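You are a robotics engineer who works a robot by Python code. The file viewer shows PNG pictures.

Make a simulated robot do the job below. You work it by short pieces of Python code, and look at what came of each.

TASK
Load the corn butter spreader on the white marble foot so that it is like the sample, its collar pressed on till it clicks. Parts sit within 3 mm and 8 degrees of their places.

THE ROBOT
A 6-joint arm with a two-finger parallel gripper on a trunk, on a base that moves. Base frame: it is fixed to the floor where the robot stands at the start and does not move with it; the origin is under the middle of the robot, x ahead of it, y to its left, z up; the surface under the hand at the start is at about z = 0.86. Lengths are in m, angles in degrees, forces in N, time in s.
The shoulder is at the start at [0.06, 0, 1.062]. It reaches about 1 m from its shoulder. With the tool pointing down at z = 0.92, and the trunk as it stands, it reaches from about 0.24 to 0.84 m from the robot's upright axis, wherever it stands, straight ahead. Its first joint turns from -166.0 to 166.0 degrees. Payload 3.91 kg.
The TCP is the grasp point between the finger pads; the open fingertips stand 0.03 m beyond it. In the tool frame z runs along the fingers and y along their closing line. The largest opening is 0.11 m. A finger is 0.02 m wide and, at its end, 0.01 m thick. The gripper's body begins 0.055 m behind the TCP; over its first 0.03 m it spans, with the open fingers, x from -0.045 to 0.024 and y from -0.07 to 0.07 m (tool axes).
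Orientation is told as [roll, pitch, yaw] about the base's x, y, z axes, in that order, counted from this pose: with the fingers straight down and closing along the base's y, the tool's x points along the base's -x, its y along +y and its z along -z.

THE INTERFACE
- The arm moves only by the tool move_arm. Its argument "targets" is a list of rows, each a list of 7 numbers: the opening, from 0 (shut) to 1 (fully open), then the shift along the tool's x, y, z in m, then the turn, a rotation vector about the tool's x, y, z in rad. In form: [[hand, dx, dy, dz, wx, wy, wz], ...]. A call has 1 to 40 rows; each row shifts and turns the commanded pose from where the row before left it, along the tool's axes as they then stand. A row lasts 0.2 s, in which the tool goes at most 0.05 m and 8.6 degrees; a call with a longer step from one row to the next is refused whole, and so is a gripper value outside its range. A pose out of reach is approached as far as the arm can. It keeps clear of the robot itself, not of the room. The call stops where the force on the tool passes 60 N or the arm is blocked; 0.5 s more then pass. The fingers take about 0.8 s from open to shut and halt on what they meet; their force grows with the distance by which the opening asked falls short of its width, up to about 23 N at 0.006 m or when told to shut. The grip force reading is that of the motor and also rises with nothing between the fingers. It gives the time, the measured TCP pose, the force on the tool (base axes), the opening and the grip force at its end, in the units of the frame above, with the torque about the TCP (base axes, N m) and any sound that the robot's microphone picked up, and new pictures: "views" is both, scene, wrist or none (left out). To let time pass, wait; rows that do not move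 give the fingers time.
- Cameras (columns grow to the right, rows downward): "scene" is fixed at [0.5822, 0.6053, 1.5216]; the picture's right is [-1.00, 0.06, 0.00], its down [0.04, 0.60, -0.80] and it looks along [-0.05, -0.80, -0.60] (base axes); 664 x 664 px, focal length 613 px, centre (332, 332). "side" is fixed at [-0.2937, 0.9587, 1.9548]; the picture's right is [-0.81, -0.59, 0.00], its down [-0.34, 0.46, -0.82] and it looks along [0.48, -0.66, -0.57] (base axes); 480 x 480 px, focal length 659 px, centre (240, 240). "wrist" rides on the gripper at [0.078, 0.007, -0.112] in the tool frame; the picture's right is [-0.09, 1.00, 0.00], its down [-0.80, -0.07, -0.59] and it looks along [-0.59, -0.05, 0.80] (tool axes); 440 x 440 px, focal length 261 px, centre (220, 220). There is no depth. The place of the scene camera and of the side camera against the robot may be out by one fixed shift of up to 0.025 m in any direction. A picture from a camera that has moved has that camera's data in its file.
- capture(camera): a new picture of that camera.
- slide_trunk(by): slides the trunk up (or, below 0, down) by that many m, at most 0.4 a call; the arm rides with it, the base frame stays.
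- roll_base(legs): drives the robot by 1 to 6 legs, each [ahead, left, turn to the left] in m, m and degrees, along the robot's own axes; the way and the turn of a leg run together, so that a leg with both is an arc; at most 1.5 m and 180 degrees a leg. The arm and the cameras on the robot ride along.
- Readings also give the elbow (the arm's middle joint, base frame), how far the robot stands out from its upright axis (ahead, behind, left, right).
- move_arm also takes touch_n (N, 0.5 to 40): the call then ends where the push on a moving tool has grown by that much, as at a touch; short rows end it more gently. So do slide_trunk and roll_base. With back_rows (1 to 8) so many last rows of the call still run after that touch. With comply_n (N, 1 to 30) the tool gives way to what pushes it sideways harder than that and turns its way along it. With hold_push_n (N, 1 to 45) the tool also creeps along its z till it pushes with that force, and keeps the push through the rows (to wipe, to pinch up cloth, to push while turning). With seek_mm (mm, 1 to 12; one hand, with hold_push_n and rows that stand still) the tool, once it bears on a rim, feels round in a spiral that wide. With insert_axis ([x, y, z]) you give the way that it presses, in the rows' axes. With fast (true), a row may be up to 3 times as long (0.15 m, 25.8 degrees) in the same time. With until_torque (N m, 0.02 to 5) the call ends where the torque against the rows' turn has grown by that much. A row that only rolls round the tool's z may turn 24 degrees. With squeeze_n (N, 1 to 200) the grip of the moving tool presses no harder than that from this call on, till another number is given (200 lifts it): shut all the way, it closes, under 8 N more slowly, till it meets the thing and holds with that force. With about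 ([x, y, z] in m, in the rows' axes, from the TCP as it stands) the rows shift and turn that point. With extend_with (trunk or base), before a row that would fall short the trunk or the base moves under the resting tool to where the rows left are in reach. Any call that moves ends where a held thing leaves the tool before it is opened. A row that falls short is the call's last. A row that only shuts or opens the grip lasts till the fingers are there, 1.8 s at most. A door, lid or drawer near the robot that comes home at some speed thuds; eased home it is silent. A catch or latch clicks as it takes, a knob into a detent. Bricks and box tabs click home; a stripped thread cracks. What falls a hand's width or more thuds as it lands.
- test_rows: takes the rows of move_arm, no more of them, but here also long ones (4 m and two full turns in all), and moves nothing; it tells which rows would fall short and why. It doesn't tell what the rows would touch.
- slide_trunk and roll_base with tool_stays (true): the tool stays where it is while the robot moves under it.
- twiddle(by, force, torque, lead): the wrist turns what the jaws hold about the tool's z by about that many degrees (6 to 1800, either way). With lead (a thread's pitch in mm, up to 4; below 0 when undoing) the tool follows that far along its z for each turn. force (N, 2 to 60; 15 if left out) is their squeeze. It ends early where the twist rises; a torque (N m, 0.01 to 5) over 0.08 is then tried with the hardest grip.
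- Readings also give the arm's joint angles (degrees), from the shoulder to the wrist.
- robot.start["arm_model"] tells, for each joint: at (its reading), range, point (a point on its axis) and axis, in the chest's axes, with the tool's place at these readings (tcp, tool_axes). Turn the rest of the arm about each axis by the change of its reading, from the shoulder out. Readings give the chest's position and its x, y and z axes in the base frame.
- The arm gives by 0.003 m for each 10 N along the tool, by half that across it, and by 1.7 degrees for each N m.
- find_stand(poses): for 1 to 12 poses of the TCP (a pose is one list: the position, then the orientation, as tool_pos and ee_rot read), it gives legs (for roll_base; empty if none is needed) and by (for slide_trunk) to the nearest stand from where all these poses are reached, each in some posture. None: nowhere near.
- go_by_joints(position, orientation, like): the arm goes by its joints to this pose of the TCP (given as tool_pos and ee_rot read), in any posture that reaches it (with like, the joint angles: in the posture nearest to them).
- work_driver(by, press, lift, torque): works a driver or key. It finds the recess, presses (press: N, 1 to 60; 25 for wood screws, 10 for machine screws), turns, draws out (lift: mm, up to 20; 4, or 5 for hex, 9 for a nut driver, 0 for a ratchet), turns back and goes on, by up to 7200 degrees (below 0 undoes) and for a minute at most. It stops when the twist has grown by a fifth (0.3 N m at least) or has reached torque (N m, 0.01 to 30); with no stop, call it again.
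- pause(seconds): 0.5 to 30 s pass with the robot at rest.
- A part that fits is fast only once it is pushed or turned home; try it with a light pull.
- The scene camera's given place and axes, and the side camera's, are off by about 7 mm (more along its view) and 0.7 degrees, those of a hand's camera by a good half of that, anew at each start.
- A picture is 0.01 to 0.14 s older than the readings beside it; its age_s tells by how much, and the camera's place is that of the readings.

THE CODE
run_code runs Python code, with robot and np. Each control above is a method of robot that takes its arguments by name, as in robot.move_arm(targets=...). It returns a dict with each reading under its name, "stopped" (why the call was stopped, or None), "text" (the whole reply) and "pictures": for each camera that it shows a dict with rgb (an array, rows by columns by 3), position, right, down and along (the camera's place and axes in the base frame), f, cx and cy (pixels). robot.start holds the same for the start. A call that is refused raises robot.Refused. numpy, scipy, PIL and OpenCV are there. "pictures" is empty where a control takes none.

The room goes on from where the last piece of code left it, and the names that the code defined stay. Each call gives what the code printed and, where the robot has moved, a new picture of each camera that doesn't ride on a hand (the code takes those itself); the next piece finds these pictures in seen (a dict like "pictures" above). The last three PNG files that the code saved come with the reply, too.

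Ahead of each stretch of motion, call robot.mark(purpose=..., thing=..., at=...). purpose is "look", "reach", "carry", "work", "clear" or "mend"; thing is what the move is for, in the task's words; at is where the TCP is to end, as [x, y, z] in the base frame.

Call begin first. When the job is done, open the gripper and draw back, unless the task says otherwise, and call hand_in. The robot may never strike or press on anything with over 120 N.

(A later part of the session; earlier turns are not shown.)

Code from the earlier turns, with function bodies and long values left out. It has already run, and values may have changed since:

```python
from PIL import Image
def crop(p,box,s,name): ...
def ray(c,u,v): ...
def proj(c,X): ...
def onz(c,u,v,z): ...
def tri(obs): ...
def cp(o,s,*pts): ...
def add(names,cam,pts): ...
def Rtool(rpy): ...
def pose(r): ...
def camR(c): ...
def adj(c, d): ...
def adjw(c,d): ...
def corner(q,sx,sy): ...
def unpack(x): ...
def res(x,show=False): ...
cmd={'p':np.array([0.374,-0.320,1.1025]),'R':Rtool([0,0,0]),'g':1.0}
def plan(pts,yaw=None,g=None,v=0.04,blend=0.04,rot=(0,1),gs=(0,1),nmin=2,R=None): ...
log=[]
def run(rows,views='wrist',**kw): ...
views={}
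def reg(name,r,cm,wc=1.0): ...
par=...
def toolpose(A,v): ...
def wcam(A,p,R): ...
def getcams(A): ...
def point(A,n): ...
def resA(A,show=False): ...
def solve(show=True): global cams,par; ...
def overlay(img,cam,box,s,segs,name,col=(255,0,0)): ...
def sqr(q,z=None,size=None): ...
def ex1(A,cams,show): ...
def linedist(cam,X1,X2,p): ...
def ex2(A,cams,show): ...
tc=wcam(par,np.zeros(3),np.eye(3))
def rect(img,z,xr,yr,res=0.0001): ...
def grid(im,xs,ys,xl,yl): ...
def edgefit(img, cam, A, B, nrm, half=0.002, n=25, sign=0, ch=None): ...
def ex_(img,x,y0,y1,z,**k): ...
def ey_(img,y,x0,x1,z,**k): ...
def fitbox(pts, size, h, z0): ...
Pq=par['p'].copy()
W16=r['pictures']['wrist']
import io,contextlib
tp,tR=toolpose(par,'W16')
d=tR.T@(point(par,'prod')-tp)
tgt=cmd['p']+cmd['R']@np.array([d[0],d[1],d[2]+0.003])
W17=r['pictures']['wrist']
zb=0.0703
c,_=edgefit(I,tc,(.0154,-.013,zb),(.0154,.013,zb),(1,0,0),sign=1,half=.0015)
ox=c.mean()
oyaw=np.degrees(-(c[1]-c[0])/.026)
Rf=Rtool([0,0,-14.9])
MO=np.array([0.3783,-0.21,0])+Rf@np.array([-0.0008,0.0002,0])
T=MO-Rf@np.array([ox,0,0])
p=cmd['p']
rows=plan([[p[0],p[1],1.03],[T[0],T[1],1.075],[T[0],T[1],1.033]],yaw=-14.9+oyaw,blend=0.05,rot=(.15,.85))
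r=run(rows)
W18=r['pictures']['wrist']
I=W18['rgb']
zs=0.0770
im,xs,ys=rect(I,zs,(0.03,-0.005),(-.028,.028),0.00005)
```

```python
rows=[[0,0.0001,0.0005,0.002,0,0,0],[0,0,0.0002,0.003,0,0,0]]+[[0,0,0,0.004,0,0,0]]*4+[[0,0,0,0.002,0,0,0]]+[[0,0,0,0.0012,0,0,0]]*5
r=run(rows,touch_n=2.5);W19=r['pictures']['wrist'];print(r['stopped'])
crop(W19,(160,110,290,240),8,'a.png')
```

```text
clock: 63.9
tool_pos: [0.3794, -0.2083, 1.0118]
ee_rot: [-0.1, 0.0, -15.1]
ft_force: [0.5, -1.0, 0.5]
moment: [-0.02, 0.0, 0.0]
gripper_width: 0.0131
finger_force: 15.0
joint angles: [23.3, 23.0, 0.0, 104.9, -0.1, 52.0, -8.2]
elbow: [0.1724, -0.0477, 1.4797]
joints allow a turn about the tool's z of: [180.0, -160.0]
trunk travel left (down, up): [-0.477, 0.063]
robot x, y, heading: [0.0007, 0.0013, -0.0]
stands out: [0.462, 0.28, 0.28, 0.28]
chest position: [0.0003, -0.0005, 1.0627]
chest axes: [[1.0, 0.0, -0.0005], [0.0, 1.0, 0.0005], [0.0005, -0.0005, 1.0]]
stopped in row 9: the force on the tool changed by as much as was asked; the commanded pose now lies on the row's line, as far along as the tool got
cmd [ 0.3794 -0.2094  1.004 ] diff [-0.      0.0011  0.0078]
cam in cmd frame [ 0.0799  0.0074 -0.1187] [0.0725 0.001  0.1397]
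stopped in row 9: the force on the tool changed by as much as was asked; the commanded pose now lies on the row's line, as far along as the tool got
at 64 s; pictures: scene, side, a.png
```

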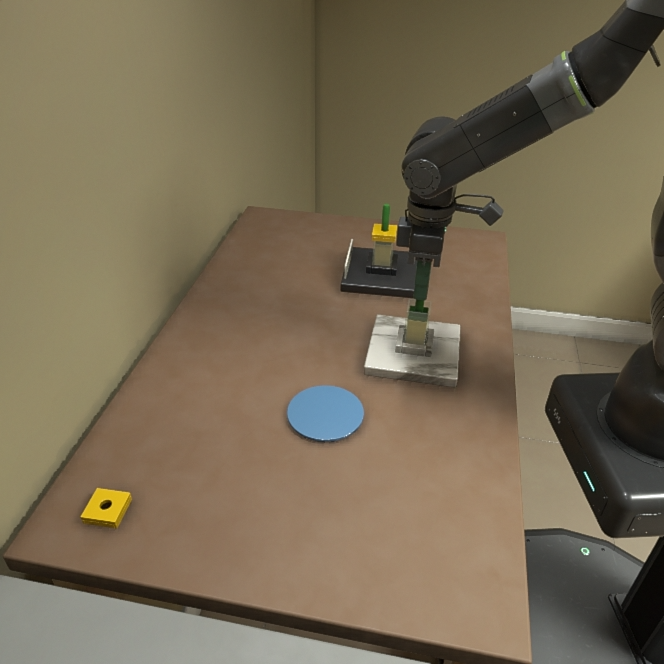

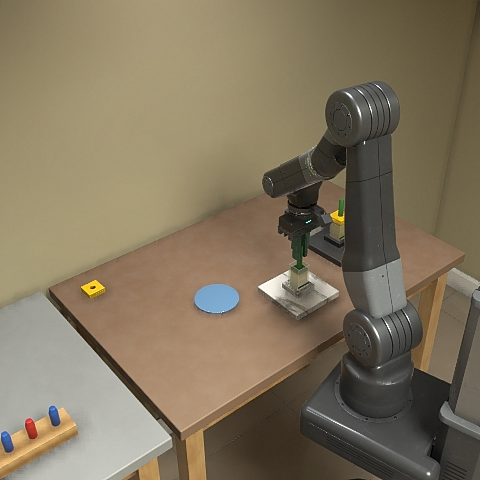

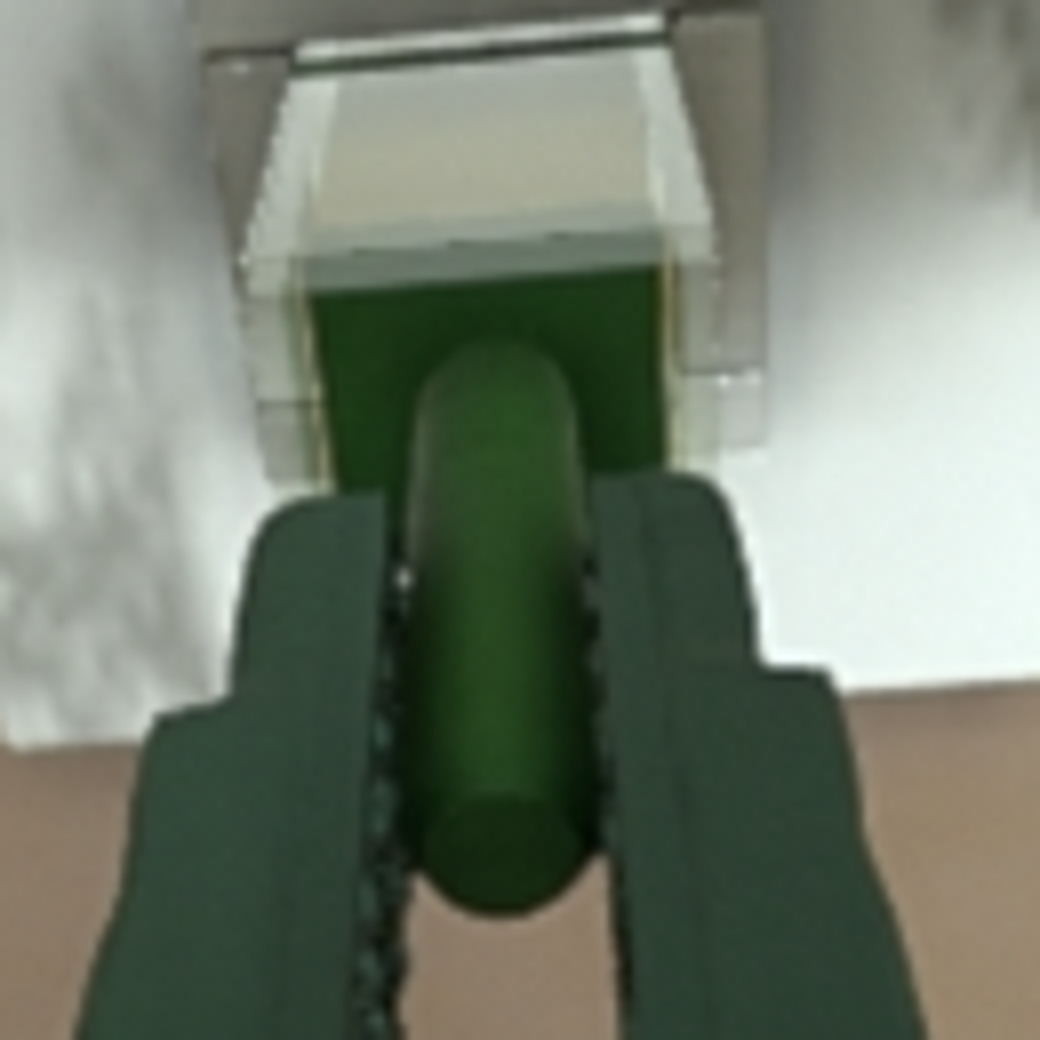

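```python
cmd['p'][2]=1.0105
robot.mark(purpose='clear',thing='green plunger',at=[0.3794,-0.2094,1.06])
r=run([[0.35,0,0,0,0,0,0]]);W20=r['pictures']['wrist'];reg('W20',*log[-1])
Cq=par['c'].copy()
robot.mark(purpose='reach',thing='yellow collar',at=[float(Cq[0]),float(Cq[1]),0.894])
p=cmd['p']
rows=plan([[p[0],p[1],1.095],[Cq[0],Cq[1],0.965],[Cq[0],Cq[1],0.92]],yaw=-12.2,g=0.65,blend=0.04,rot=(.15,.9),gs=(0,.3))
t=robot.test_rows(targets=rows)['text'];print(t);assert 'every row' in t
r=run(rows);W21=r['pictures']['wrist'];reg('W21',*log[-1])
c=wcam(par,views['W21']['p'],views['W21']['R'])
overlay(W21['rgb'],c,(165,115,285,225),9,sqr(par['c'])+sqr(par['c'],.861),'a.png');crop(W20,(160,110,290,240),8,'b.png')
```

```text
clock: 64.6
tool_pos: [0.3796, -0.2083, 1.012]
ee_rot: [0.0, 0.0, -15.1]
ft_force: [0.3, 0.0, -0.7]
mean force: [0.08, 0.19, 0.52]
moment: [0.0, 0.03, 0.01]
gripper_width: 0.0382
finger_force: 0.1
joint angles: [23.3, 23.0, 0.0, 104.9, -0.1, 52.1, -8.3]
elbow: [0.1724, -0.0477, 1.4797]
joints allow a turn about the tool's z of: [180.0, -160.0]
trunk travel left (down, up): [-0.477, 0.063]
robot x, y, heading: [0.0007, 0.0013, -0.0]
stands out: [0.462, 0.28, 0.28, 0.28]
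chest position: [0.0002, -0.0005, 1.0627]
chest axes: [[1.0, 0.0, -0.0005], [0.0, 1.0, 0.0005], [0.0005, -0.0005, 1.0]]
cmd [ 0.3794 -0.2094  1.0105] diff [0.0002 0.0011 0.0015]
cam in cmd frame [ 0.0796  0.0074 -0.1125] [0.0499 0.038  0.1394]
every row is in reach
clock: 70.3
tool_pos: [0.8285, 0.0893, 0.922]
ee_rot: [-0.3, -0.1, -12.7]
ft_force: [0.1, 0.0, 1.0]
moment: [-0.01, -0.02, 0.04]
gripper_width: 0.0713
finger_force: 0.2
joint angles: [-11.5, 78.4, 0.0, 14.6, -0.3, 86.8, 24.1]
elbow: [0.4617, 0.0802, 1.1996]
joints allow a turn about the tool's z of: [140.0, -190.0]
trunk travel left (down, up): [-0.477, 0.063]
robot x, y, heading: [0.0007, 0.0013, -0.0]
stands out: [0.876, 0.28, 0.28, 0.28]
chest position: [0.0018, 0.0003, 1.0625]
chest axes: [[1.0, 0.0, -0.0023], [0.0, 1.0, -0.0004], [0.0023, 0.0004, 1.0]]
cmd [0.8272 0.09   0.92  ] diff [ 0.0013 -0.0007  0.002 ]
cam in cmd frame [ 0.078   0.0073 -0.1141] [ 0.2316 -0.1921  0.368 ]
at 70 s; pictures: scene, side, a.png, b.png
```

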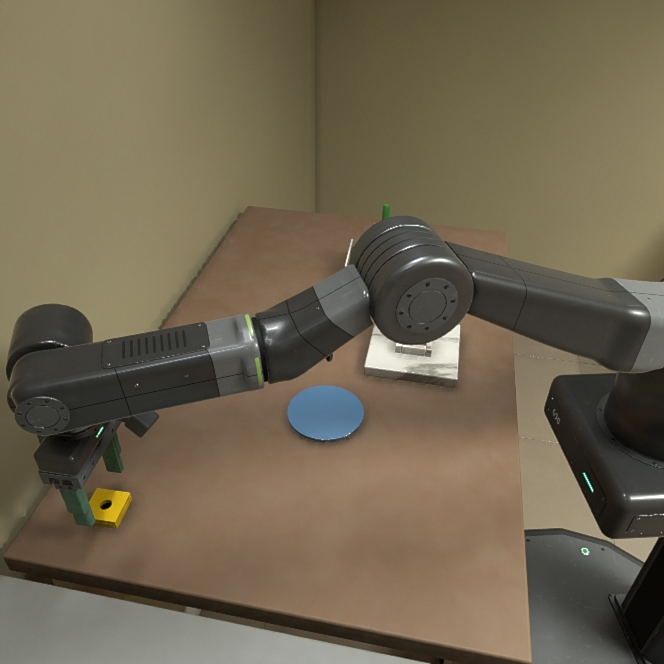

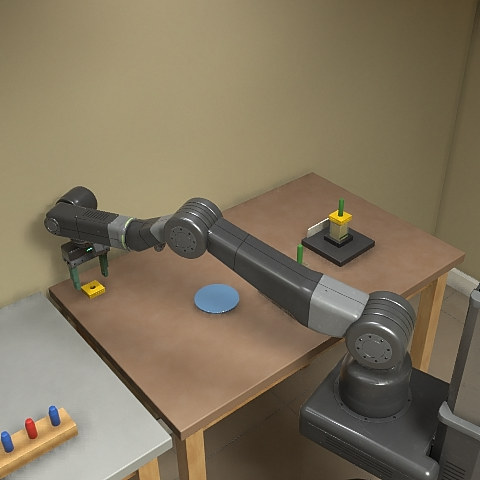

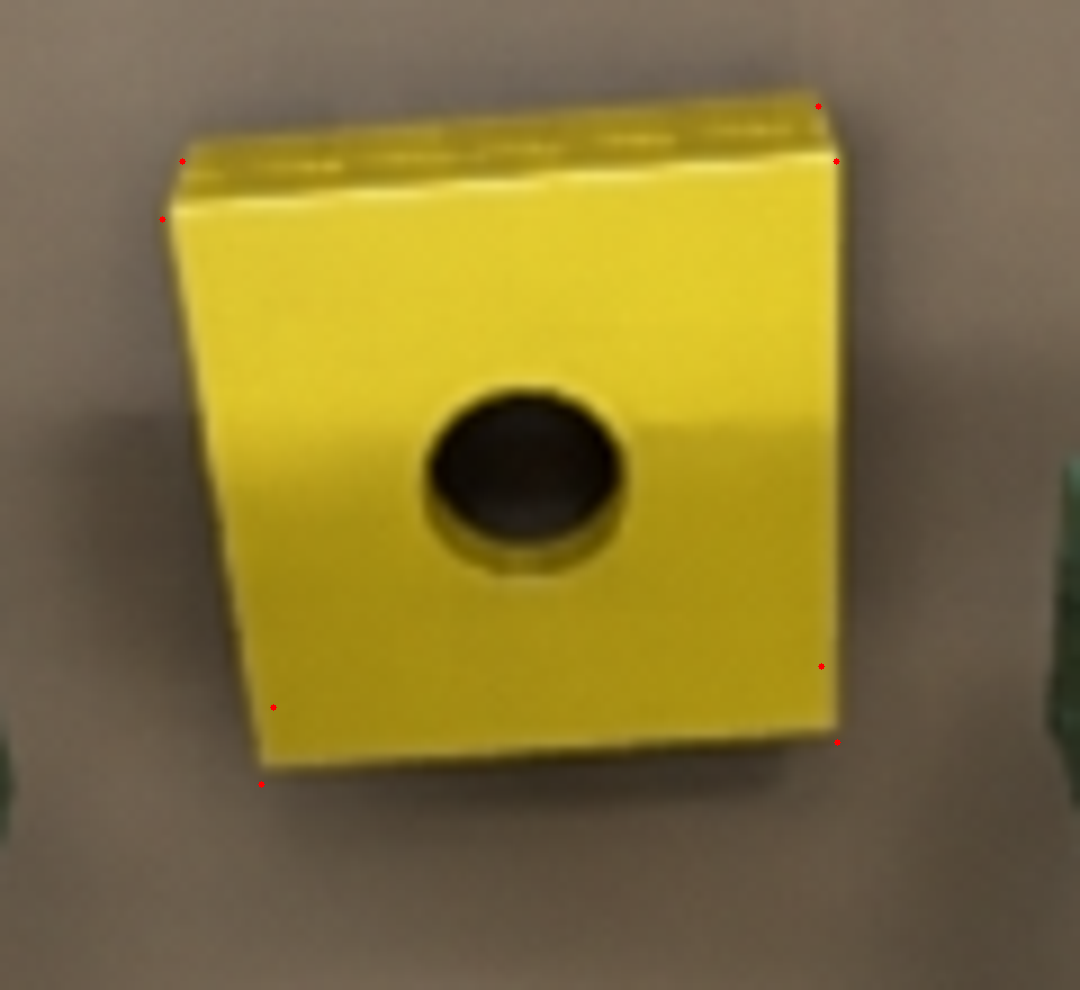

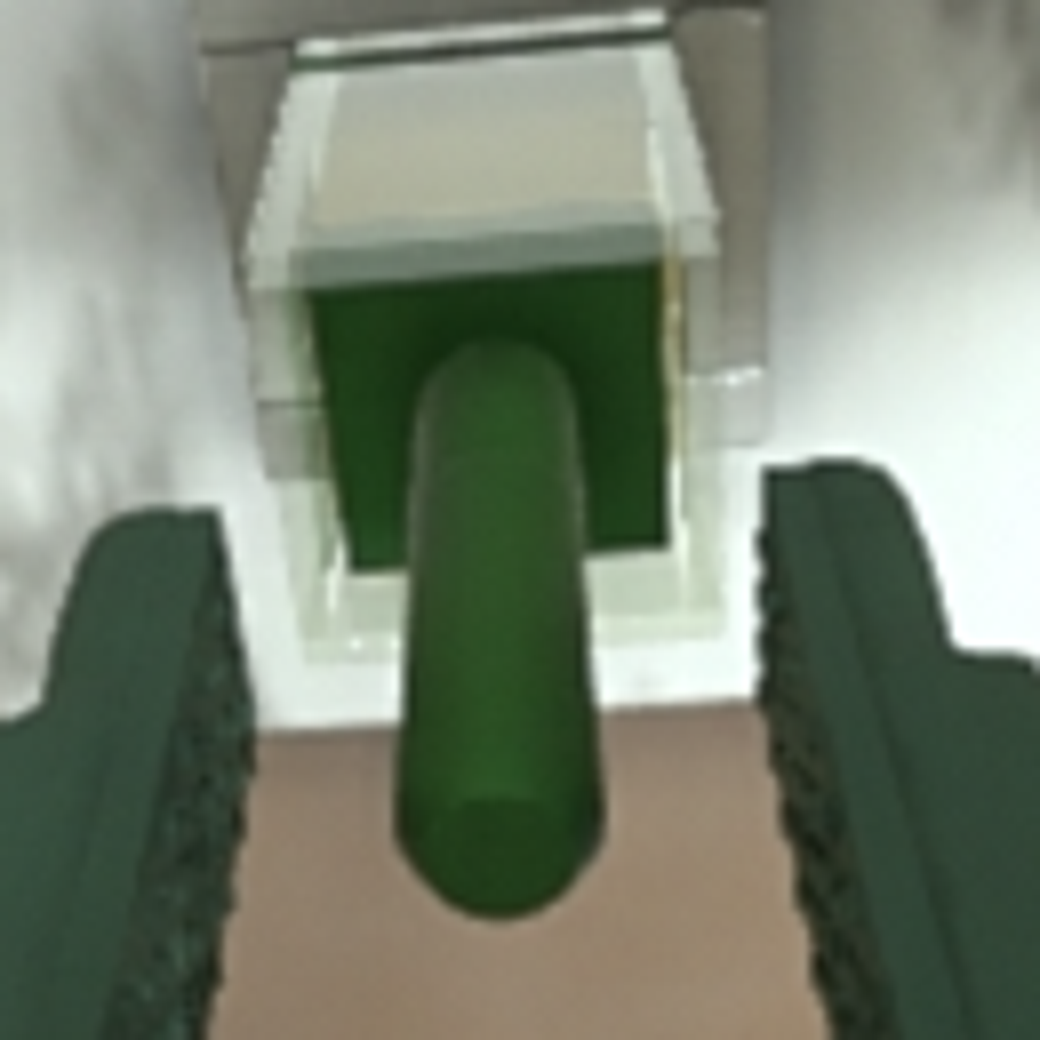

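```python
pts=cp((165,115),9,(165,205),(843,148),(841,730),(262,773),(187,144),(820,89))
add(['c--','c-+','c++','c+-'],'W21',pts[:4])
with contextlib.redirect_stdout(io.StringIO()): solve(False)
print(par['c'],par['k'],par['M'],par['zT'])
tp,tR=toolpose(par,'W21');d=tR.T@(par['c'][:3]-tp);print('collar top in tool',d,'yaw',np.degrees(par['c'][3]-np.arctan2(-tR[1,0],-tR[0,0])))
for h in (.012,.013,.014):fitbox(dict(zip([(1,-1,0),(1,1,0),(-1,1,0),(-1,-1,0),(1,-1,1),(1,1,1)],pts)),.046,h,.047)
for q in cp((165,115),9,(422,484),(629,476),(524,388),(527,577)):print(onz(tc,*q,d[2]))
for t in (.003,.004,.005):print(t,onz(tc,*cp((165,115),9,(527,544))[0],d[2]+t))
```

```text
[ 0.8267  0.0903  0.8733 -0.2131  0.046 ] [ 0.4026 -0.4612  0.9633 -0.1979  0.046 ] [-0.0011 -0.002   0.0011  0.0011  0.0001 -0.0062] [0.8608]
collar top in tool [0.0016 0.0011 0.0483] yaw 0.2738066419064039
top [0.0017 0.0011 0.0483] bottom [0.0018 0.0011 0.0603] rot [ 0.1241  0.4294 -0.1407] res 0.31162954487641065
top [0.0015 0.0011 0.0484] bottom [0.0016 0.0011 0.0614] rot [ 0.1817  0.2794 -0.1321] res 0.11206494545919554
top [0.0014 0.0011 0.0485] bottom [0.0014 0.0011 0.0625] rot [ 0.2389  0.0501 -0.124 ] res 0.31997664683922267
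[ 0.0025 -0.0066  0.0483]
[0.0019 0.0086 0.0483]
[0.0093 0.0014 0.0483]
[-0.0057  0.0005  0.0483]
0.003 [-0.0045  0.0006  0.0513]
0.004 [-0.005   0.0006  0.0523]
0.005 [-0.0055  0.0006  0.0533]
at 70 s; pictures: none, as the robot has not moved
```

```python
tgt=cmd['p']+cmd['R']@np.array([0.0016,0.0011,0.0282])
rows=plan([tgt],g=0.53,v=0.012,gs=(.2,1))+[[0,0,0,0,0,0,0]]
r=run(rows,squeeze_n=200);W22=r['pictures']['wrist'];reg('W22',*log[-1])
crop(W22,(160,130,290,250),8,'a.png')
```

```text
clock: 72.7
tool_pos: [0.8255, 0.0896, 0.8928]
ee_rot: [-0.1, -0.1, -12.6]
ft_force: [-0.7, -0.2, 1.5]
moment: [-0.01, -0.02, -0.02]
gripper_width: 0.045
finger_force: 23.1
joint angles: [-11.5, 79.6, 0.0, 16.5, -0.1, 83.7, 24.1]
elbow: [0.4636, 0.084, 1.1915]
joints allow a turn about the tool's z of: [140.0, -190.0]
trunk travel left (down, up): [-0.477, 0.063]
robot x, y, heading: [0.0007, 0.0013, -0.0]
stands out: [0.874, 0.28, 0.28, 0.28]
chest position: [0.0019, 0.0003, 1.0625]
chest axes: [[1.0, 0.0, -0.0023], [0.0, 1.0, -0.0005], [0.0023, 0.0005, 1.0]]
cmd [0.8258 0.0914 0.8918] diff [-0.0003 -0.0018  0.001 ]
cam in cmd frame [ 0.0778  0.006  -0.1133] [ 0.12   -0.074   0.3324]
at 73 s; pictures: scene, side, a.png
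```

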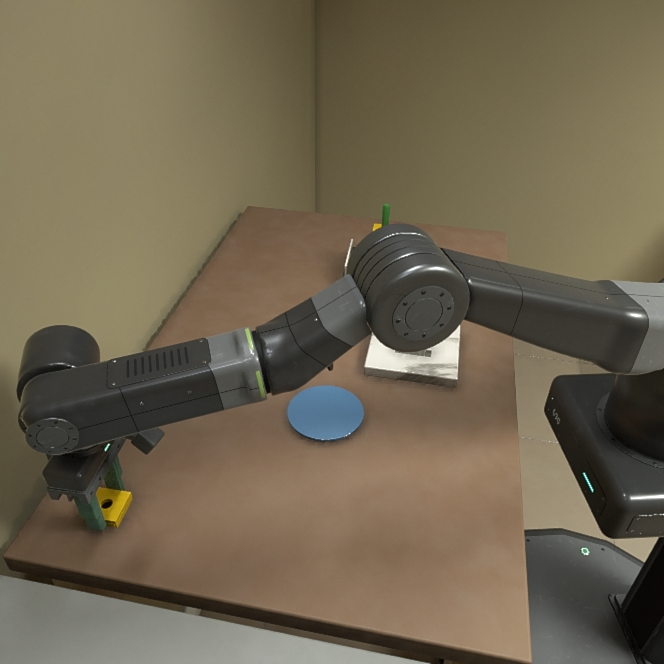

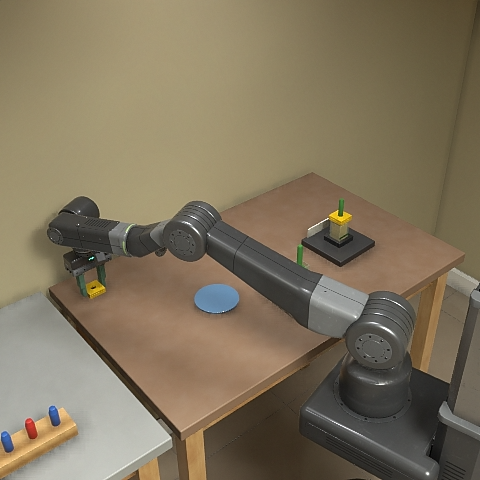

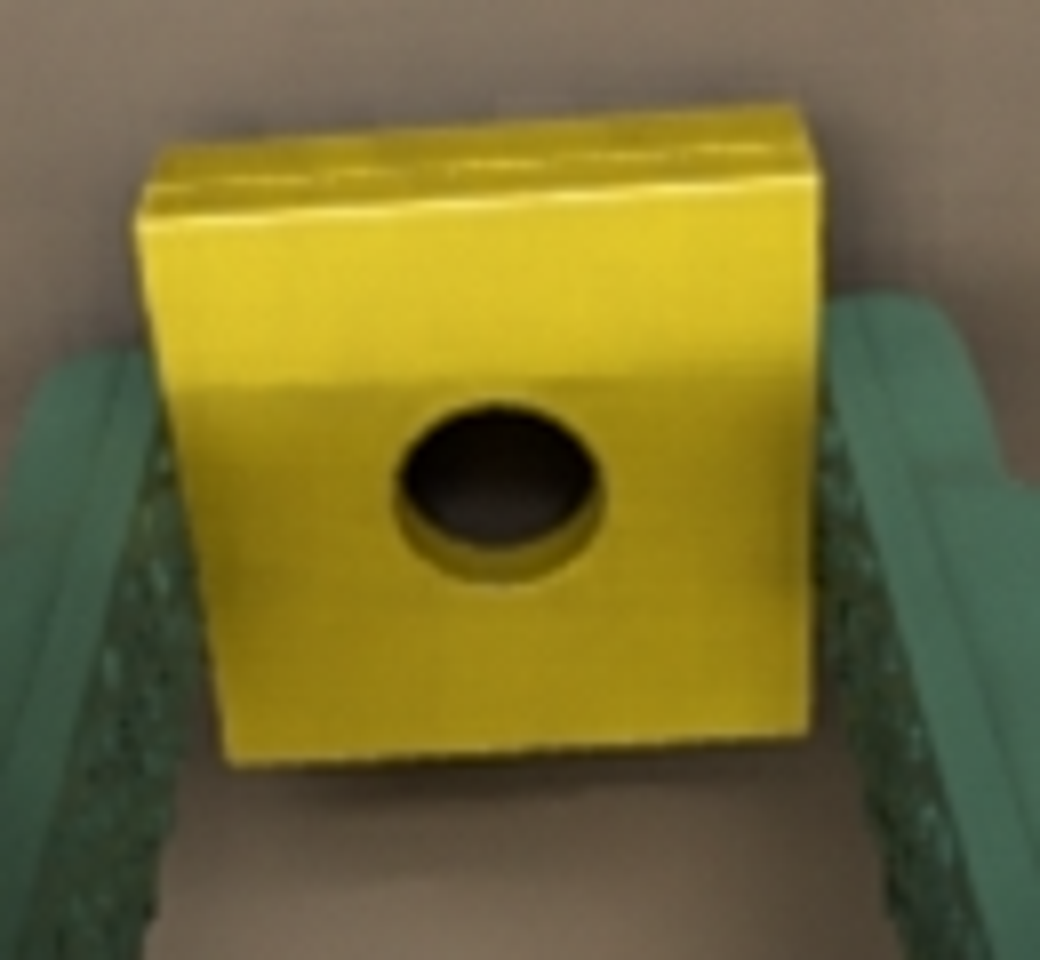

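```python
pts=cp((160,130),8,(133,221),(825,168),(810,734),(229,771),(163,149),(799,99))
xc=fitbox(dict(zip([(1,-1,0),(1,1,0),(-1,1,0),(-1,-1,0),(1,-1,1),(1,1,1)],pts)),.046,.013,.02)
print('rod top in W20',onz(tc,*cp((160,110),8,(500,859))[0],-.0040))
I=W20['rgb']
print('W20 foot L',ey_(I,-.074,-.06,.065,.1325,half=.003),'R',ey_(I,.074,-.065,.065,.1325,half=.003),'far',ex_(I,-.0735,-.035,-.025,.1325,half=.003),'near',ex_(I,.075,-.065,.065,.149,half=.003))
fitbox(dict(zip([(1,-1,0),(1,1,0),(-1,1,0),(-1,-1,0)],cp((160,110),8,(246,252),(718,214),(723,636),(309,666)))),.038,.076,.053)
assert abs(xc[0])<.003
T=np.array([0.3794,-0.2094,0])+Rf@np.array([0.0004-xc[0],0-xc[1],0]);print(T)
robot.mark(purpose='carry',thing='yellow collar over the rod onto the sleeve',at=[float(T[0]),float(T[1]),0.985])
p=cmd['p']
rows=plan([[p[0],p[1],0.96],[T[0],T[1],1.10],[T[0],T[1],1.053]],yaw=-14.8,blend=0.04,rot=(.15,.85))
t=robot.test_rows(targets=rows)['text'];print(t);assert 'every row' in t
r=run(rows);W23=r['pictures']['wrist'];reg('W23',*log[-1])
I=W23['rgb']
def foot(I,z):print('foot L',ey_(I,-.074,-.03,.065,z,half=.003),'R',ey_(I,.074,-.03,.065,z,half=.003),'near',ex_(I,.075,-.065,.065,z+.0165,half=.003))
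foot(I,.1745)
crop(W23,(160,100,290,240),8,'a.png')
crop(robot.capture(camera='scene')['pictures']['scene'],(390,240,455,340),11,'b.png')
```

```text
top [0.     0.0002 0.021 ] bottom [-0.0002  0.0001  0.034 ] rot [ 0.4856 -1.0033  0.5549] res 0.6697504855765147
rod top in W20 [-0.     0.    -0.004]
W20 foot L y=-73.98 at x=3 yaw=-0.15 (0.14) R y=74.45 at x=0 yaw=-0.11 (0.13) far x=-73.99 yaw=1.73 (0.03) near x=75.06 yaw=-0.08 (0.04)
top [0.0005 0.0002 0.0543] bottom [-0.0011  0.0001  0.1303] rot [ 0.1118 -1.1923  0.0323] res 0.3121339578293285
[ 0.379  -0.2095  0.    ]
every row is in reach
clock: 78.2
tool_pos: [0.3787, -0.2095, 1.053]
ee_rot: [0.0, 0.1, -14.7]
ft_force: [-0.4, -0.1, -0.4]
moment: [0.0, 0.01, 0.01]
gripper_width: 0.045
finger_force: 22.7
joint angles: [23.3, 18.8, 0.0, 101.8, -0.1, 59.4, -8.6]
elbow: [0.1439, -0.0349, 1.4845]
joints allow a turn about the tool's z of: [180.0, -160.0]
trunk travel left (down, up): [-0.477, 0.063]
robot x, y, heading: [0.0007, 0.0013, -0.0]
stands out: [0.46, 0.28, 0.28, 0.28]
chest position: [0.0005, -0.0012, 1.0631]
chest axes: [[1.0, 0.0, -0.0005], [0.0, 1.0, 0.0005], [0.0005, -0.0005, 1.0]]
cmd [ 0.379  -0.2095  1.053 ] diff [-0.0003 -0.      0.    ]
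cam in cmd frame [ 0.0784  0.0066 -0.1139] [ 0.018   0.0964 -0.0132]
foot L y=-74.13 at x=18 yaw=0.25 (0.10) R y=73.72 at x=18 yaw=0.28 (0.28) near x=73.82 yaw=0.22 (0.06)
at 78 s; pictures: scene, side, a.png, b.png
```

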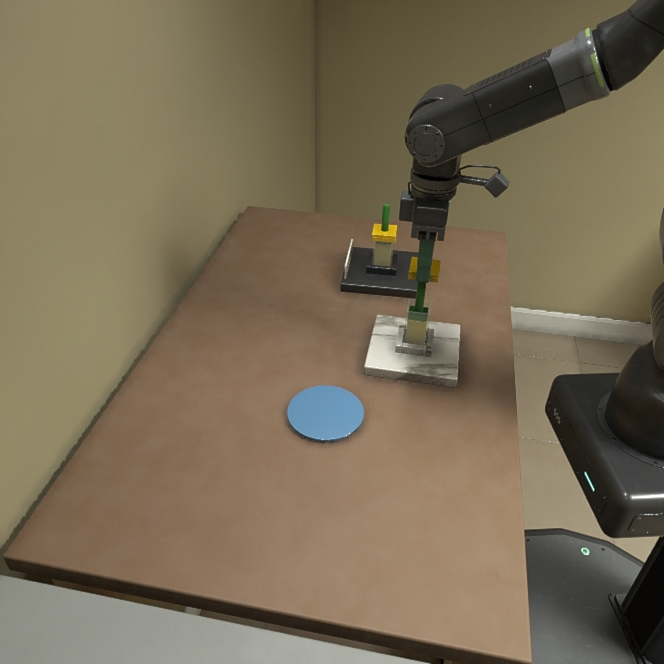

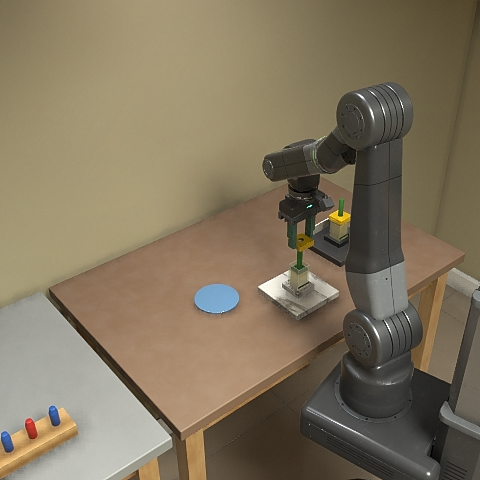

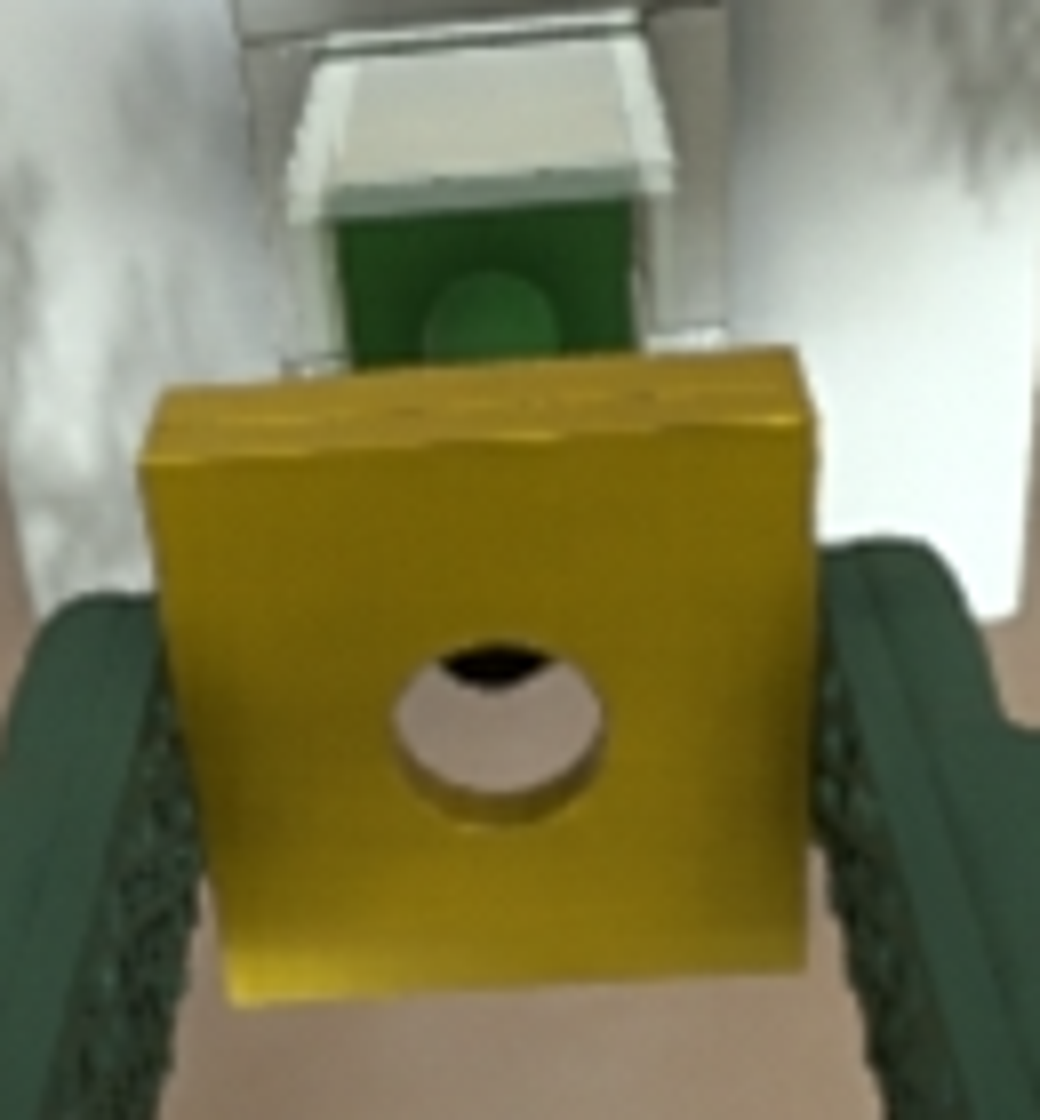

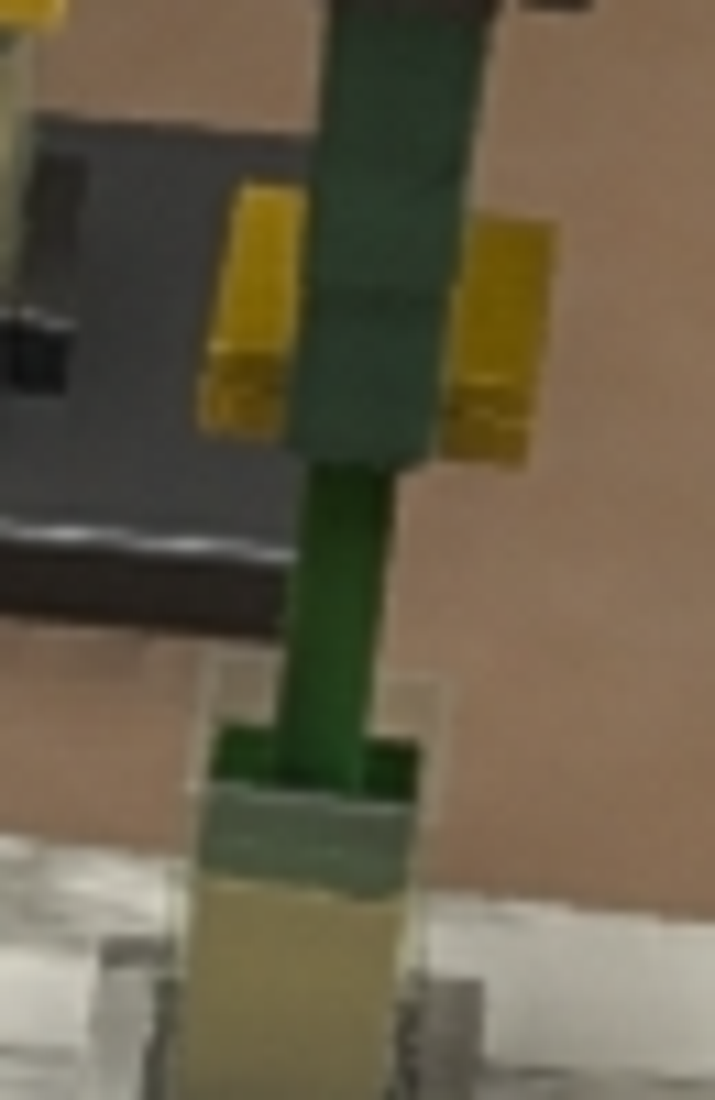

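```python
def collar(I,z=.021):
    print('collar L',ey_(I,-.023,-.021,.021,z,sign=1,ch=[1,0,-1]),'R',ey_(I,.023,-.021,.021,z,sign=-1,ch=[1,0,-1]),'far',ex_(I,-.023,-.02,.02,z,sign=1,ch=[0,0,-1]),'nearbot',ex_(I,.023,-.011,.011,z+.013,sign=-1,ch=[1,0,0],half=.0015))
collar(I);collar(W22['rgb'])
pts=cp((160,100),8,(136,462),(821,412),(807,972),(231,1010),(165,389),(797,343)))
fitbox(dict(zip([(1,-1,0),(1,1,0),(-1,1,0),(-1,-1,0),(1,-1,1),(1,1,1)],pts)),.046,.013,.02)
print('rod far edge',onz(tc,*cp((160,100),8,(496,689))[0],.0385),'W20',onz(tc,*cp((160,110),8,(502,922))[0],-.004))
print('hole bottom far',onz(tc,*cp((160,100),8,(500,793))[0],.026))
zs=.0962
print('sleeve inner',ex_(I,.0158,-.010,.010,zs,sign=1,half=.0015),'W20',ex_(W20['rgb'],.0168,-.010,.010,.0538,sign=1,half=.0015))
im,xs,ys=rect(I,zs,(0.03,-0.005),(-.028,.028),0.00005)
Image.fromarray(grid(np.clip((im-40)*1.4,0,255),xs,ys,[0.019,.0165],[-.019,-.0165,.0165,.019])).save('a.png')
im,xs,ys=rect(I,.021,(0.032,-0.028),(-.028,.028),0.00006)
Image.fromarray(grid(np.clip((im-10)*1.4,0,255),xs,ys,[0.023,.0075,-.0075,-.023],[-.023,-.0075,.0075,.023])).save('b.png')
```

```text
Traceback (most recent call last):
  File "code38", line 5
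    pts=cp((160,100),8,(136,462),(821,412),(807,972),(231,1010),(165,389),(797,343)))
                                                                                    ^
SyntaxError: unmatched ')'
at 78 s; pictures: none, as the robot has not moved
```

```python
def collar(I,z=.021):
    print('collar L',ey_(I,-.023,-.021,.021,z,sign=1,ch=[1,0,-1]),'R',ey_(I,.023,-.021,.021,z,sign=-1,ch=[1,0,-1]),'far',ex_(I,-.023,-.02,.02,z,sign=1,ch=[0,0,-1]),'nearbot',ex_(I,.023,-.011,.011,z+.013,sign=-1,ch=[1,0,0],half=.0015))
collar(I);collar(W22['rgb'])
pts=cp((160,100),8,(136,462),(821,412),(807,972),(231,1010),(165,389),(797,343))
fitbox(dict(zip([(1,-1,0),(1,1,0),(-1,1,0),(-1,-1,0),(1,-1,1),(1,1,1)],pts)),.046,.013,.02)
print('rod far edge',onz(tc,*cp((160,100),8,(496,689))[0],.0385),'W20',onz(tc,*cp((160,110),8,(502,922))[0],-.004))
print('hole bottom far',onz(tc,*cp((160,100),8,(500,793))[0],.026))
zs=.0962
print('sleeve inner',ex_(I,.0158,-.010,.010,zs,sign=1,half=.0015),'W20',ex_(W20['rgb'],.0168,-.010,.010,.0538,sign=1,half=.0015))
im,xs,ys=rect(I,zs,(0.03,-0.005),(-.028,.028),0.00005)
Image.fromarray(grid(np.clip((im-40)*1.4,0,255),xs,ys,[0.019,.0165],[-.019,-.0165,.0165,.019])).save('a.png')
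im,xs,ys=rect(I,.021,(0.032,-0.028),(-.028,.028),0.00006)
Image.fromarray(grid(np.clip((im-10)*1.4,0,255),xs,ys,[0.023,.0075,-.0075,-.023],[-.023,-.0075,.0075,.023])).save('b.png')
```

```text
collar L y=-22.69 at x=0 yaw=0.90 (0.14) R y=22.71 at x=0 yaw=0.79 (0.15) far x=-22.72 yaw=1.10 (0.10) nearbot x=23.19 yaw=0.92 (0.04)
collar L y=-22.93 at x=0 yaw=0.65 (0.05) R y=22.90 at x=0 yaw=0.55 (0.02) far x=-21.77 yaw=0.50 (0.07) nearbot x=23.05 yaw=0.55 (0.05)
top [-0.0005  0.0001  0.0221] bottom [-0.0008 -0.      0.0351] rot [ 0.4068 -1.0069  0.6269] res 0.5968884623222266
rod far edge [-0.0056 -0.0006  0.0385] W20 [-0.005  -0.0002 -0.004 ]
hole bottom far [-0.0078 -0.0005  0.026 ]
sleeve inner x=15.48 yaw=0.12 (0.05) W20 x=16.52 yaw=-0.07 (0.04)
at 78 s; pictures: a.png, b.png
```

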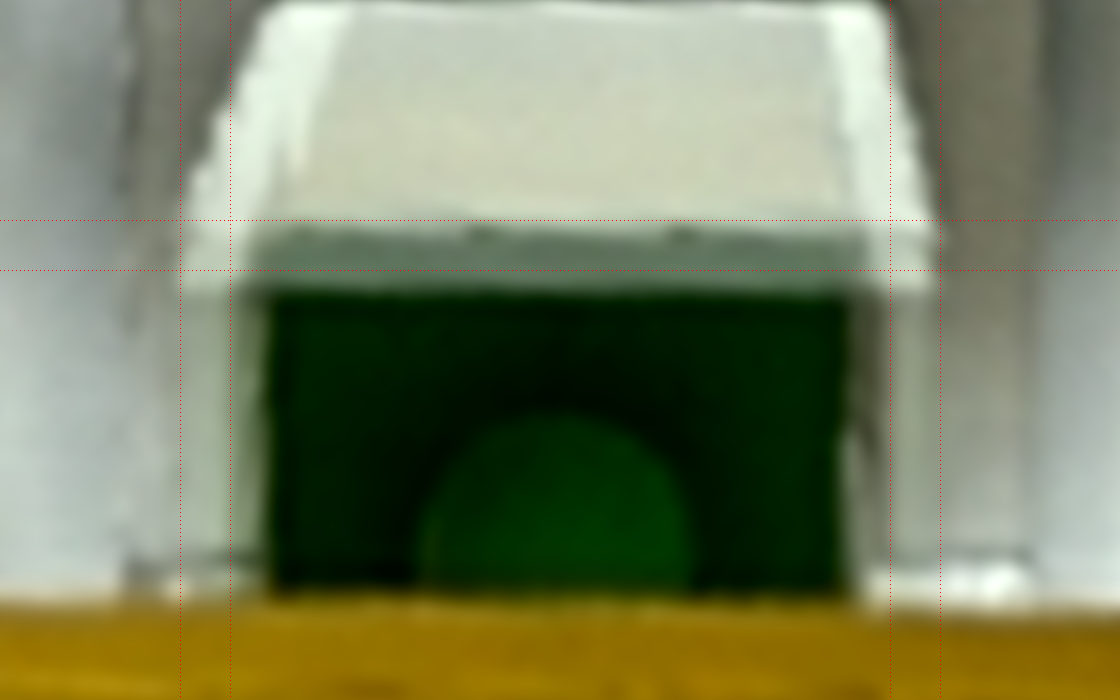

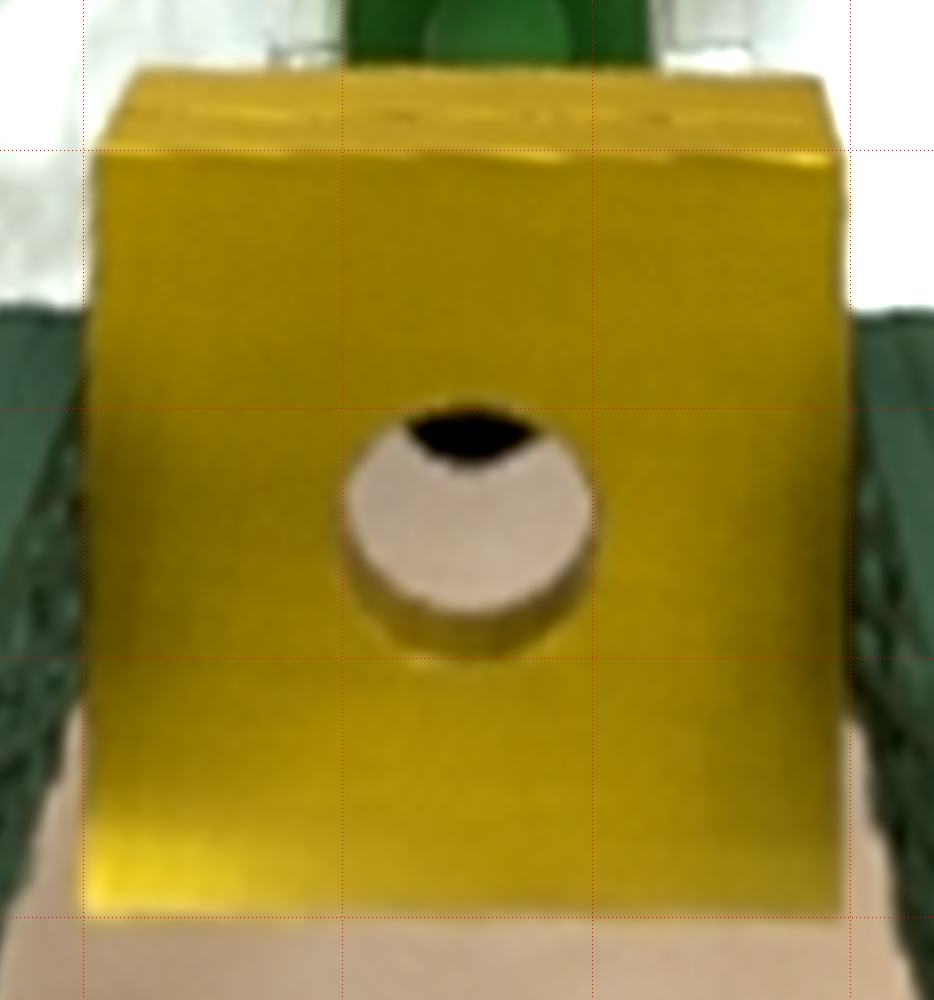

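```python
rows=[[0,-0.0004,-0.0002,0.003,0,0,-0.005],[0,-0.0003,-0.0001,0.004,0,0,-0.004]]+[[0,0,0,0.004,0,0,0]]*3+[[0,0,0,0.005,0,0,0]]*7+[[0,0,0,0.003,0,0,0],[0,0,0,0.0015,0,0,0]]
r=run(rows,touch_n=4);W24=r['pictures']['wrist'];print(r['stopped']);reg('W24',*log[-1])
I=W24['rgb'];foot(I,.116);collar(I)
crop(W24,(150,100,300,270),6,'a.png')
im,xs,ys=rect(I,.0377,(0.045,0.005),(-.03,.03),0.00005)
Image.fromarray(grid(np.clip((im-40)*1.4,0,255),xs,ys,[0.019],[-.019,.019])).save('b.png')
crop(robot.capture(camera='scene')['pictures']['scene'],(390,265,455,355),12,'c.png')
```

```text
clock: 81.3
tool_pos: [0.3805, -0.2097, 0.9939]
ee_rot: [0.0, 0.1, -14.7]
ft_force: [-0.8, 0.2, -0.6]
moment: [0.02, -0.01, 0.01]
gripper_width: 0.045
finger_force: 22.8
joint angles: [23.4, 25.0, 0.0, 105.8, -0.1, 49.3, -8.6]
elbow: [0.184, -0.0528, 1.4729]
joints allow a turn about the tool's z of: [180.0, -160.0]
trunk travel left (down, up): [-0.477, 0.063]
robot x, y, heading: [0.0007, 0.0013, -0.0]
stands out: [0.463, 0.28, 0.28, 0.28]
chest position: [0.0007, -0.0013, 1.0631]
chest axes: [[1.0, 0.0, -0.0006], [0.0, 1.0, 0.0006], [0.0006, -0.0006, 1.0]]
cmd [ 0.3796 -0.2099  0.9945] diff [ 0.0009  0.0002 -0.0006]
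cam in cmd frame [ 0.0792  0.0083 -0.1131] [0.0539 0.1643 0.5065]
None
foot L y=-73.75 at x=18 yaw=0.19 (0.10) R y=74.06 at x=18 yaw=0.14 (0.17) near x=74.48 yaw=0.21 (0.06)
collar L y=-22.68 at x=0 yaw=0.90 (0.16) R y=22.72 at x=0 yaw=0.85 (0.13) far x=-22.75 yaw=1.03 (0.12) nearbot x=21.65 yaw=0.57 (0.04)
at 81 s; pictures: scene, side, a.png, b.png, c.png
```

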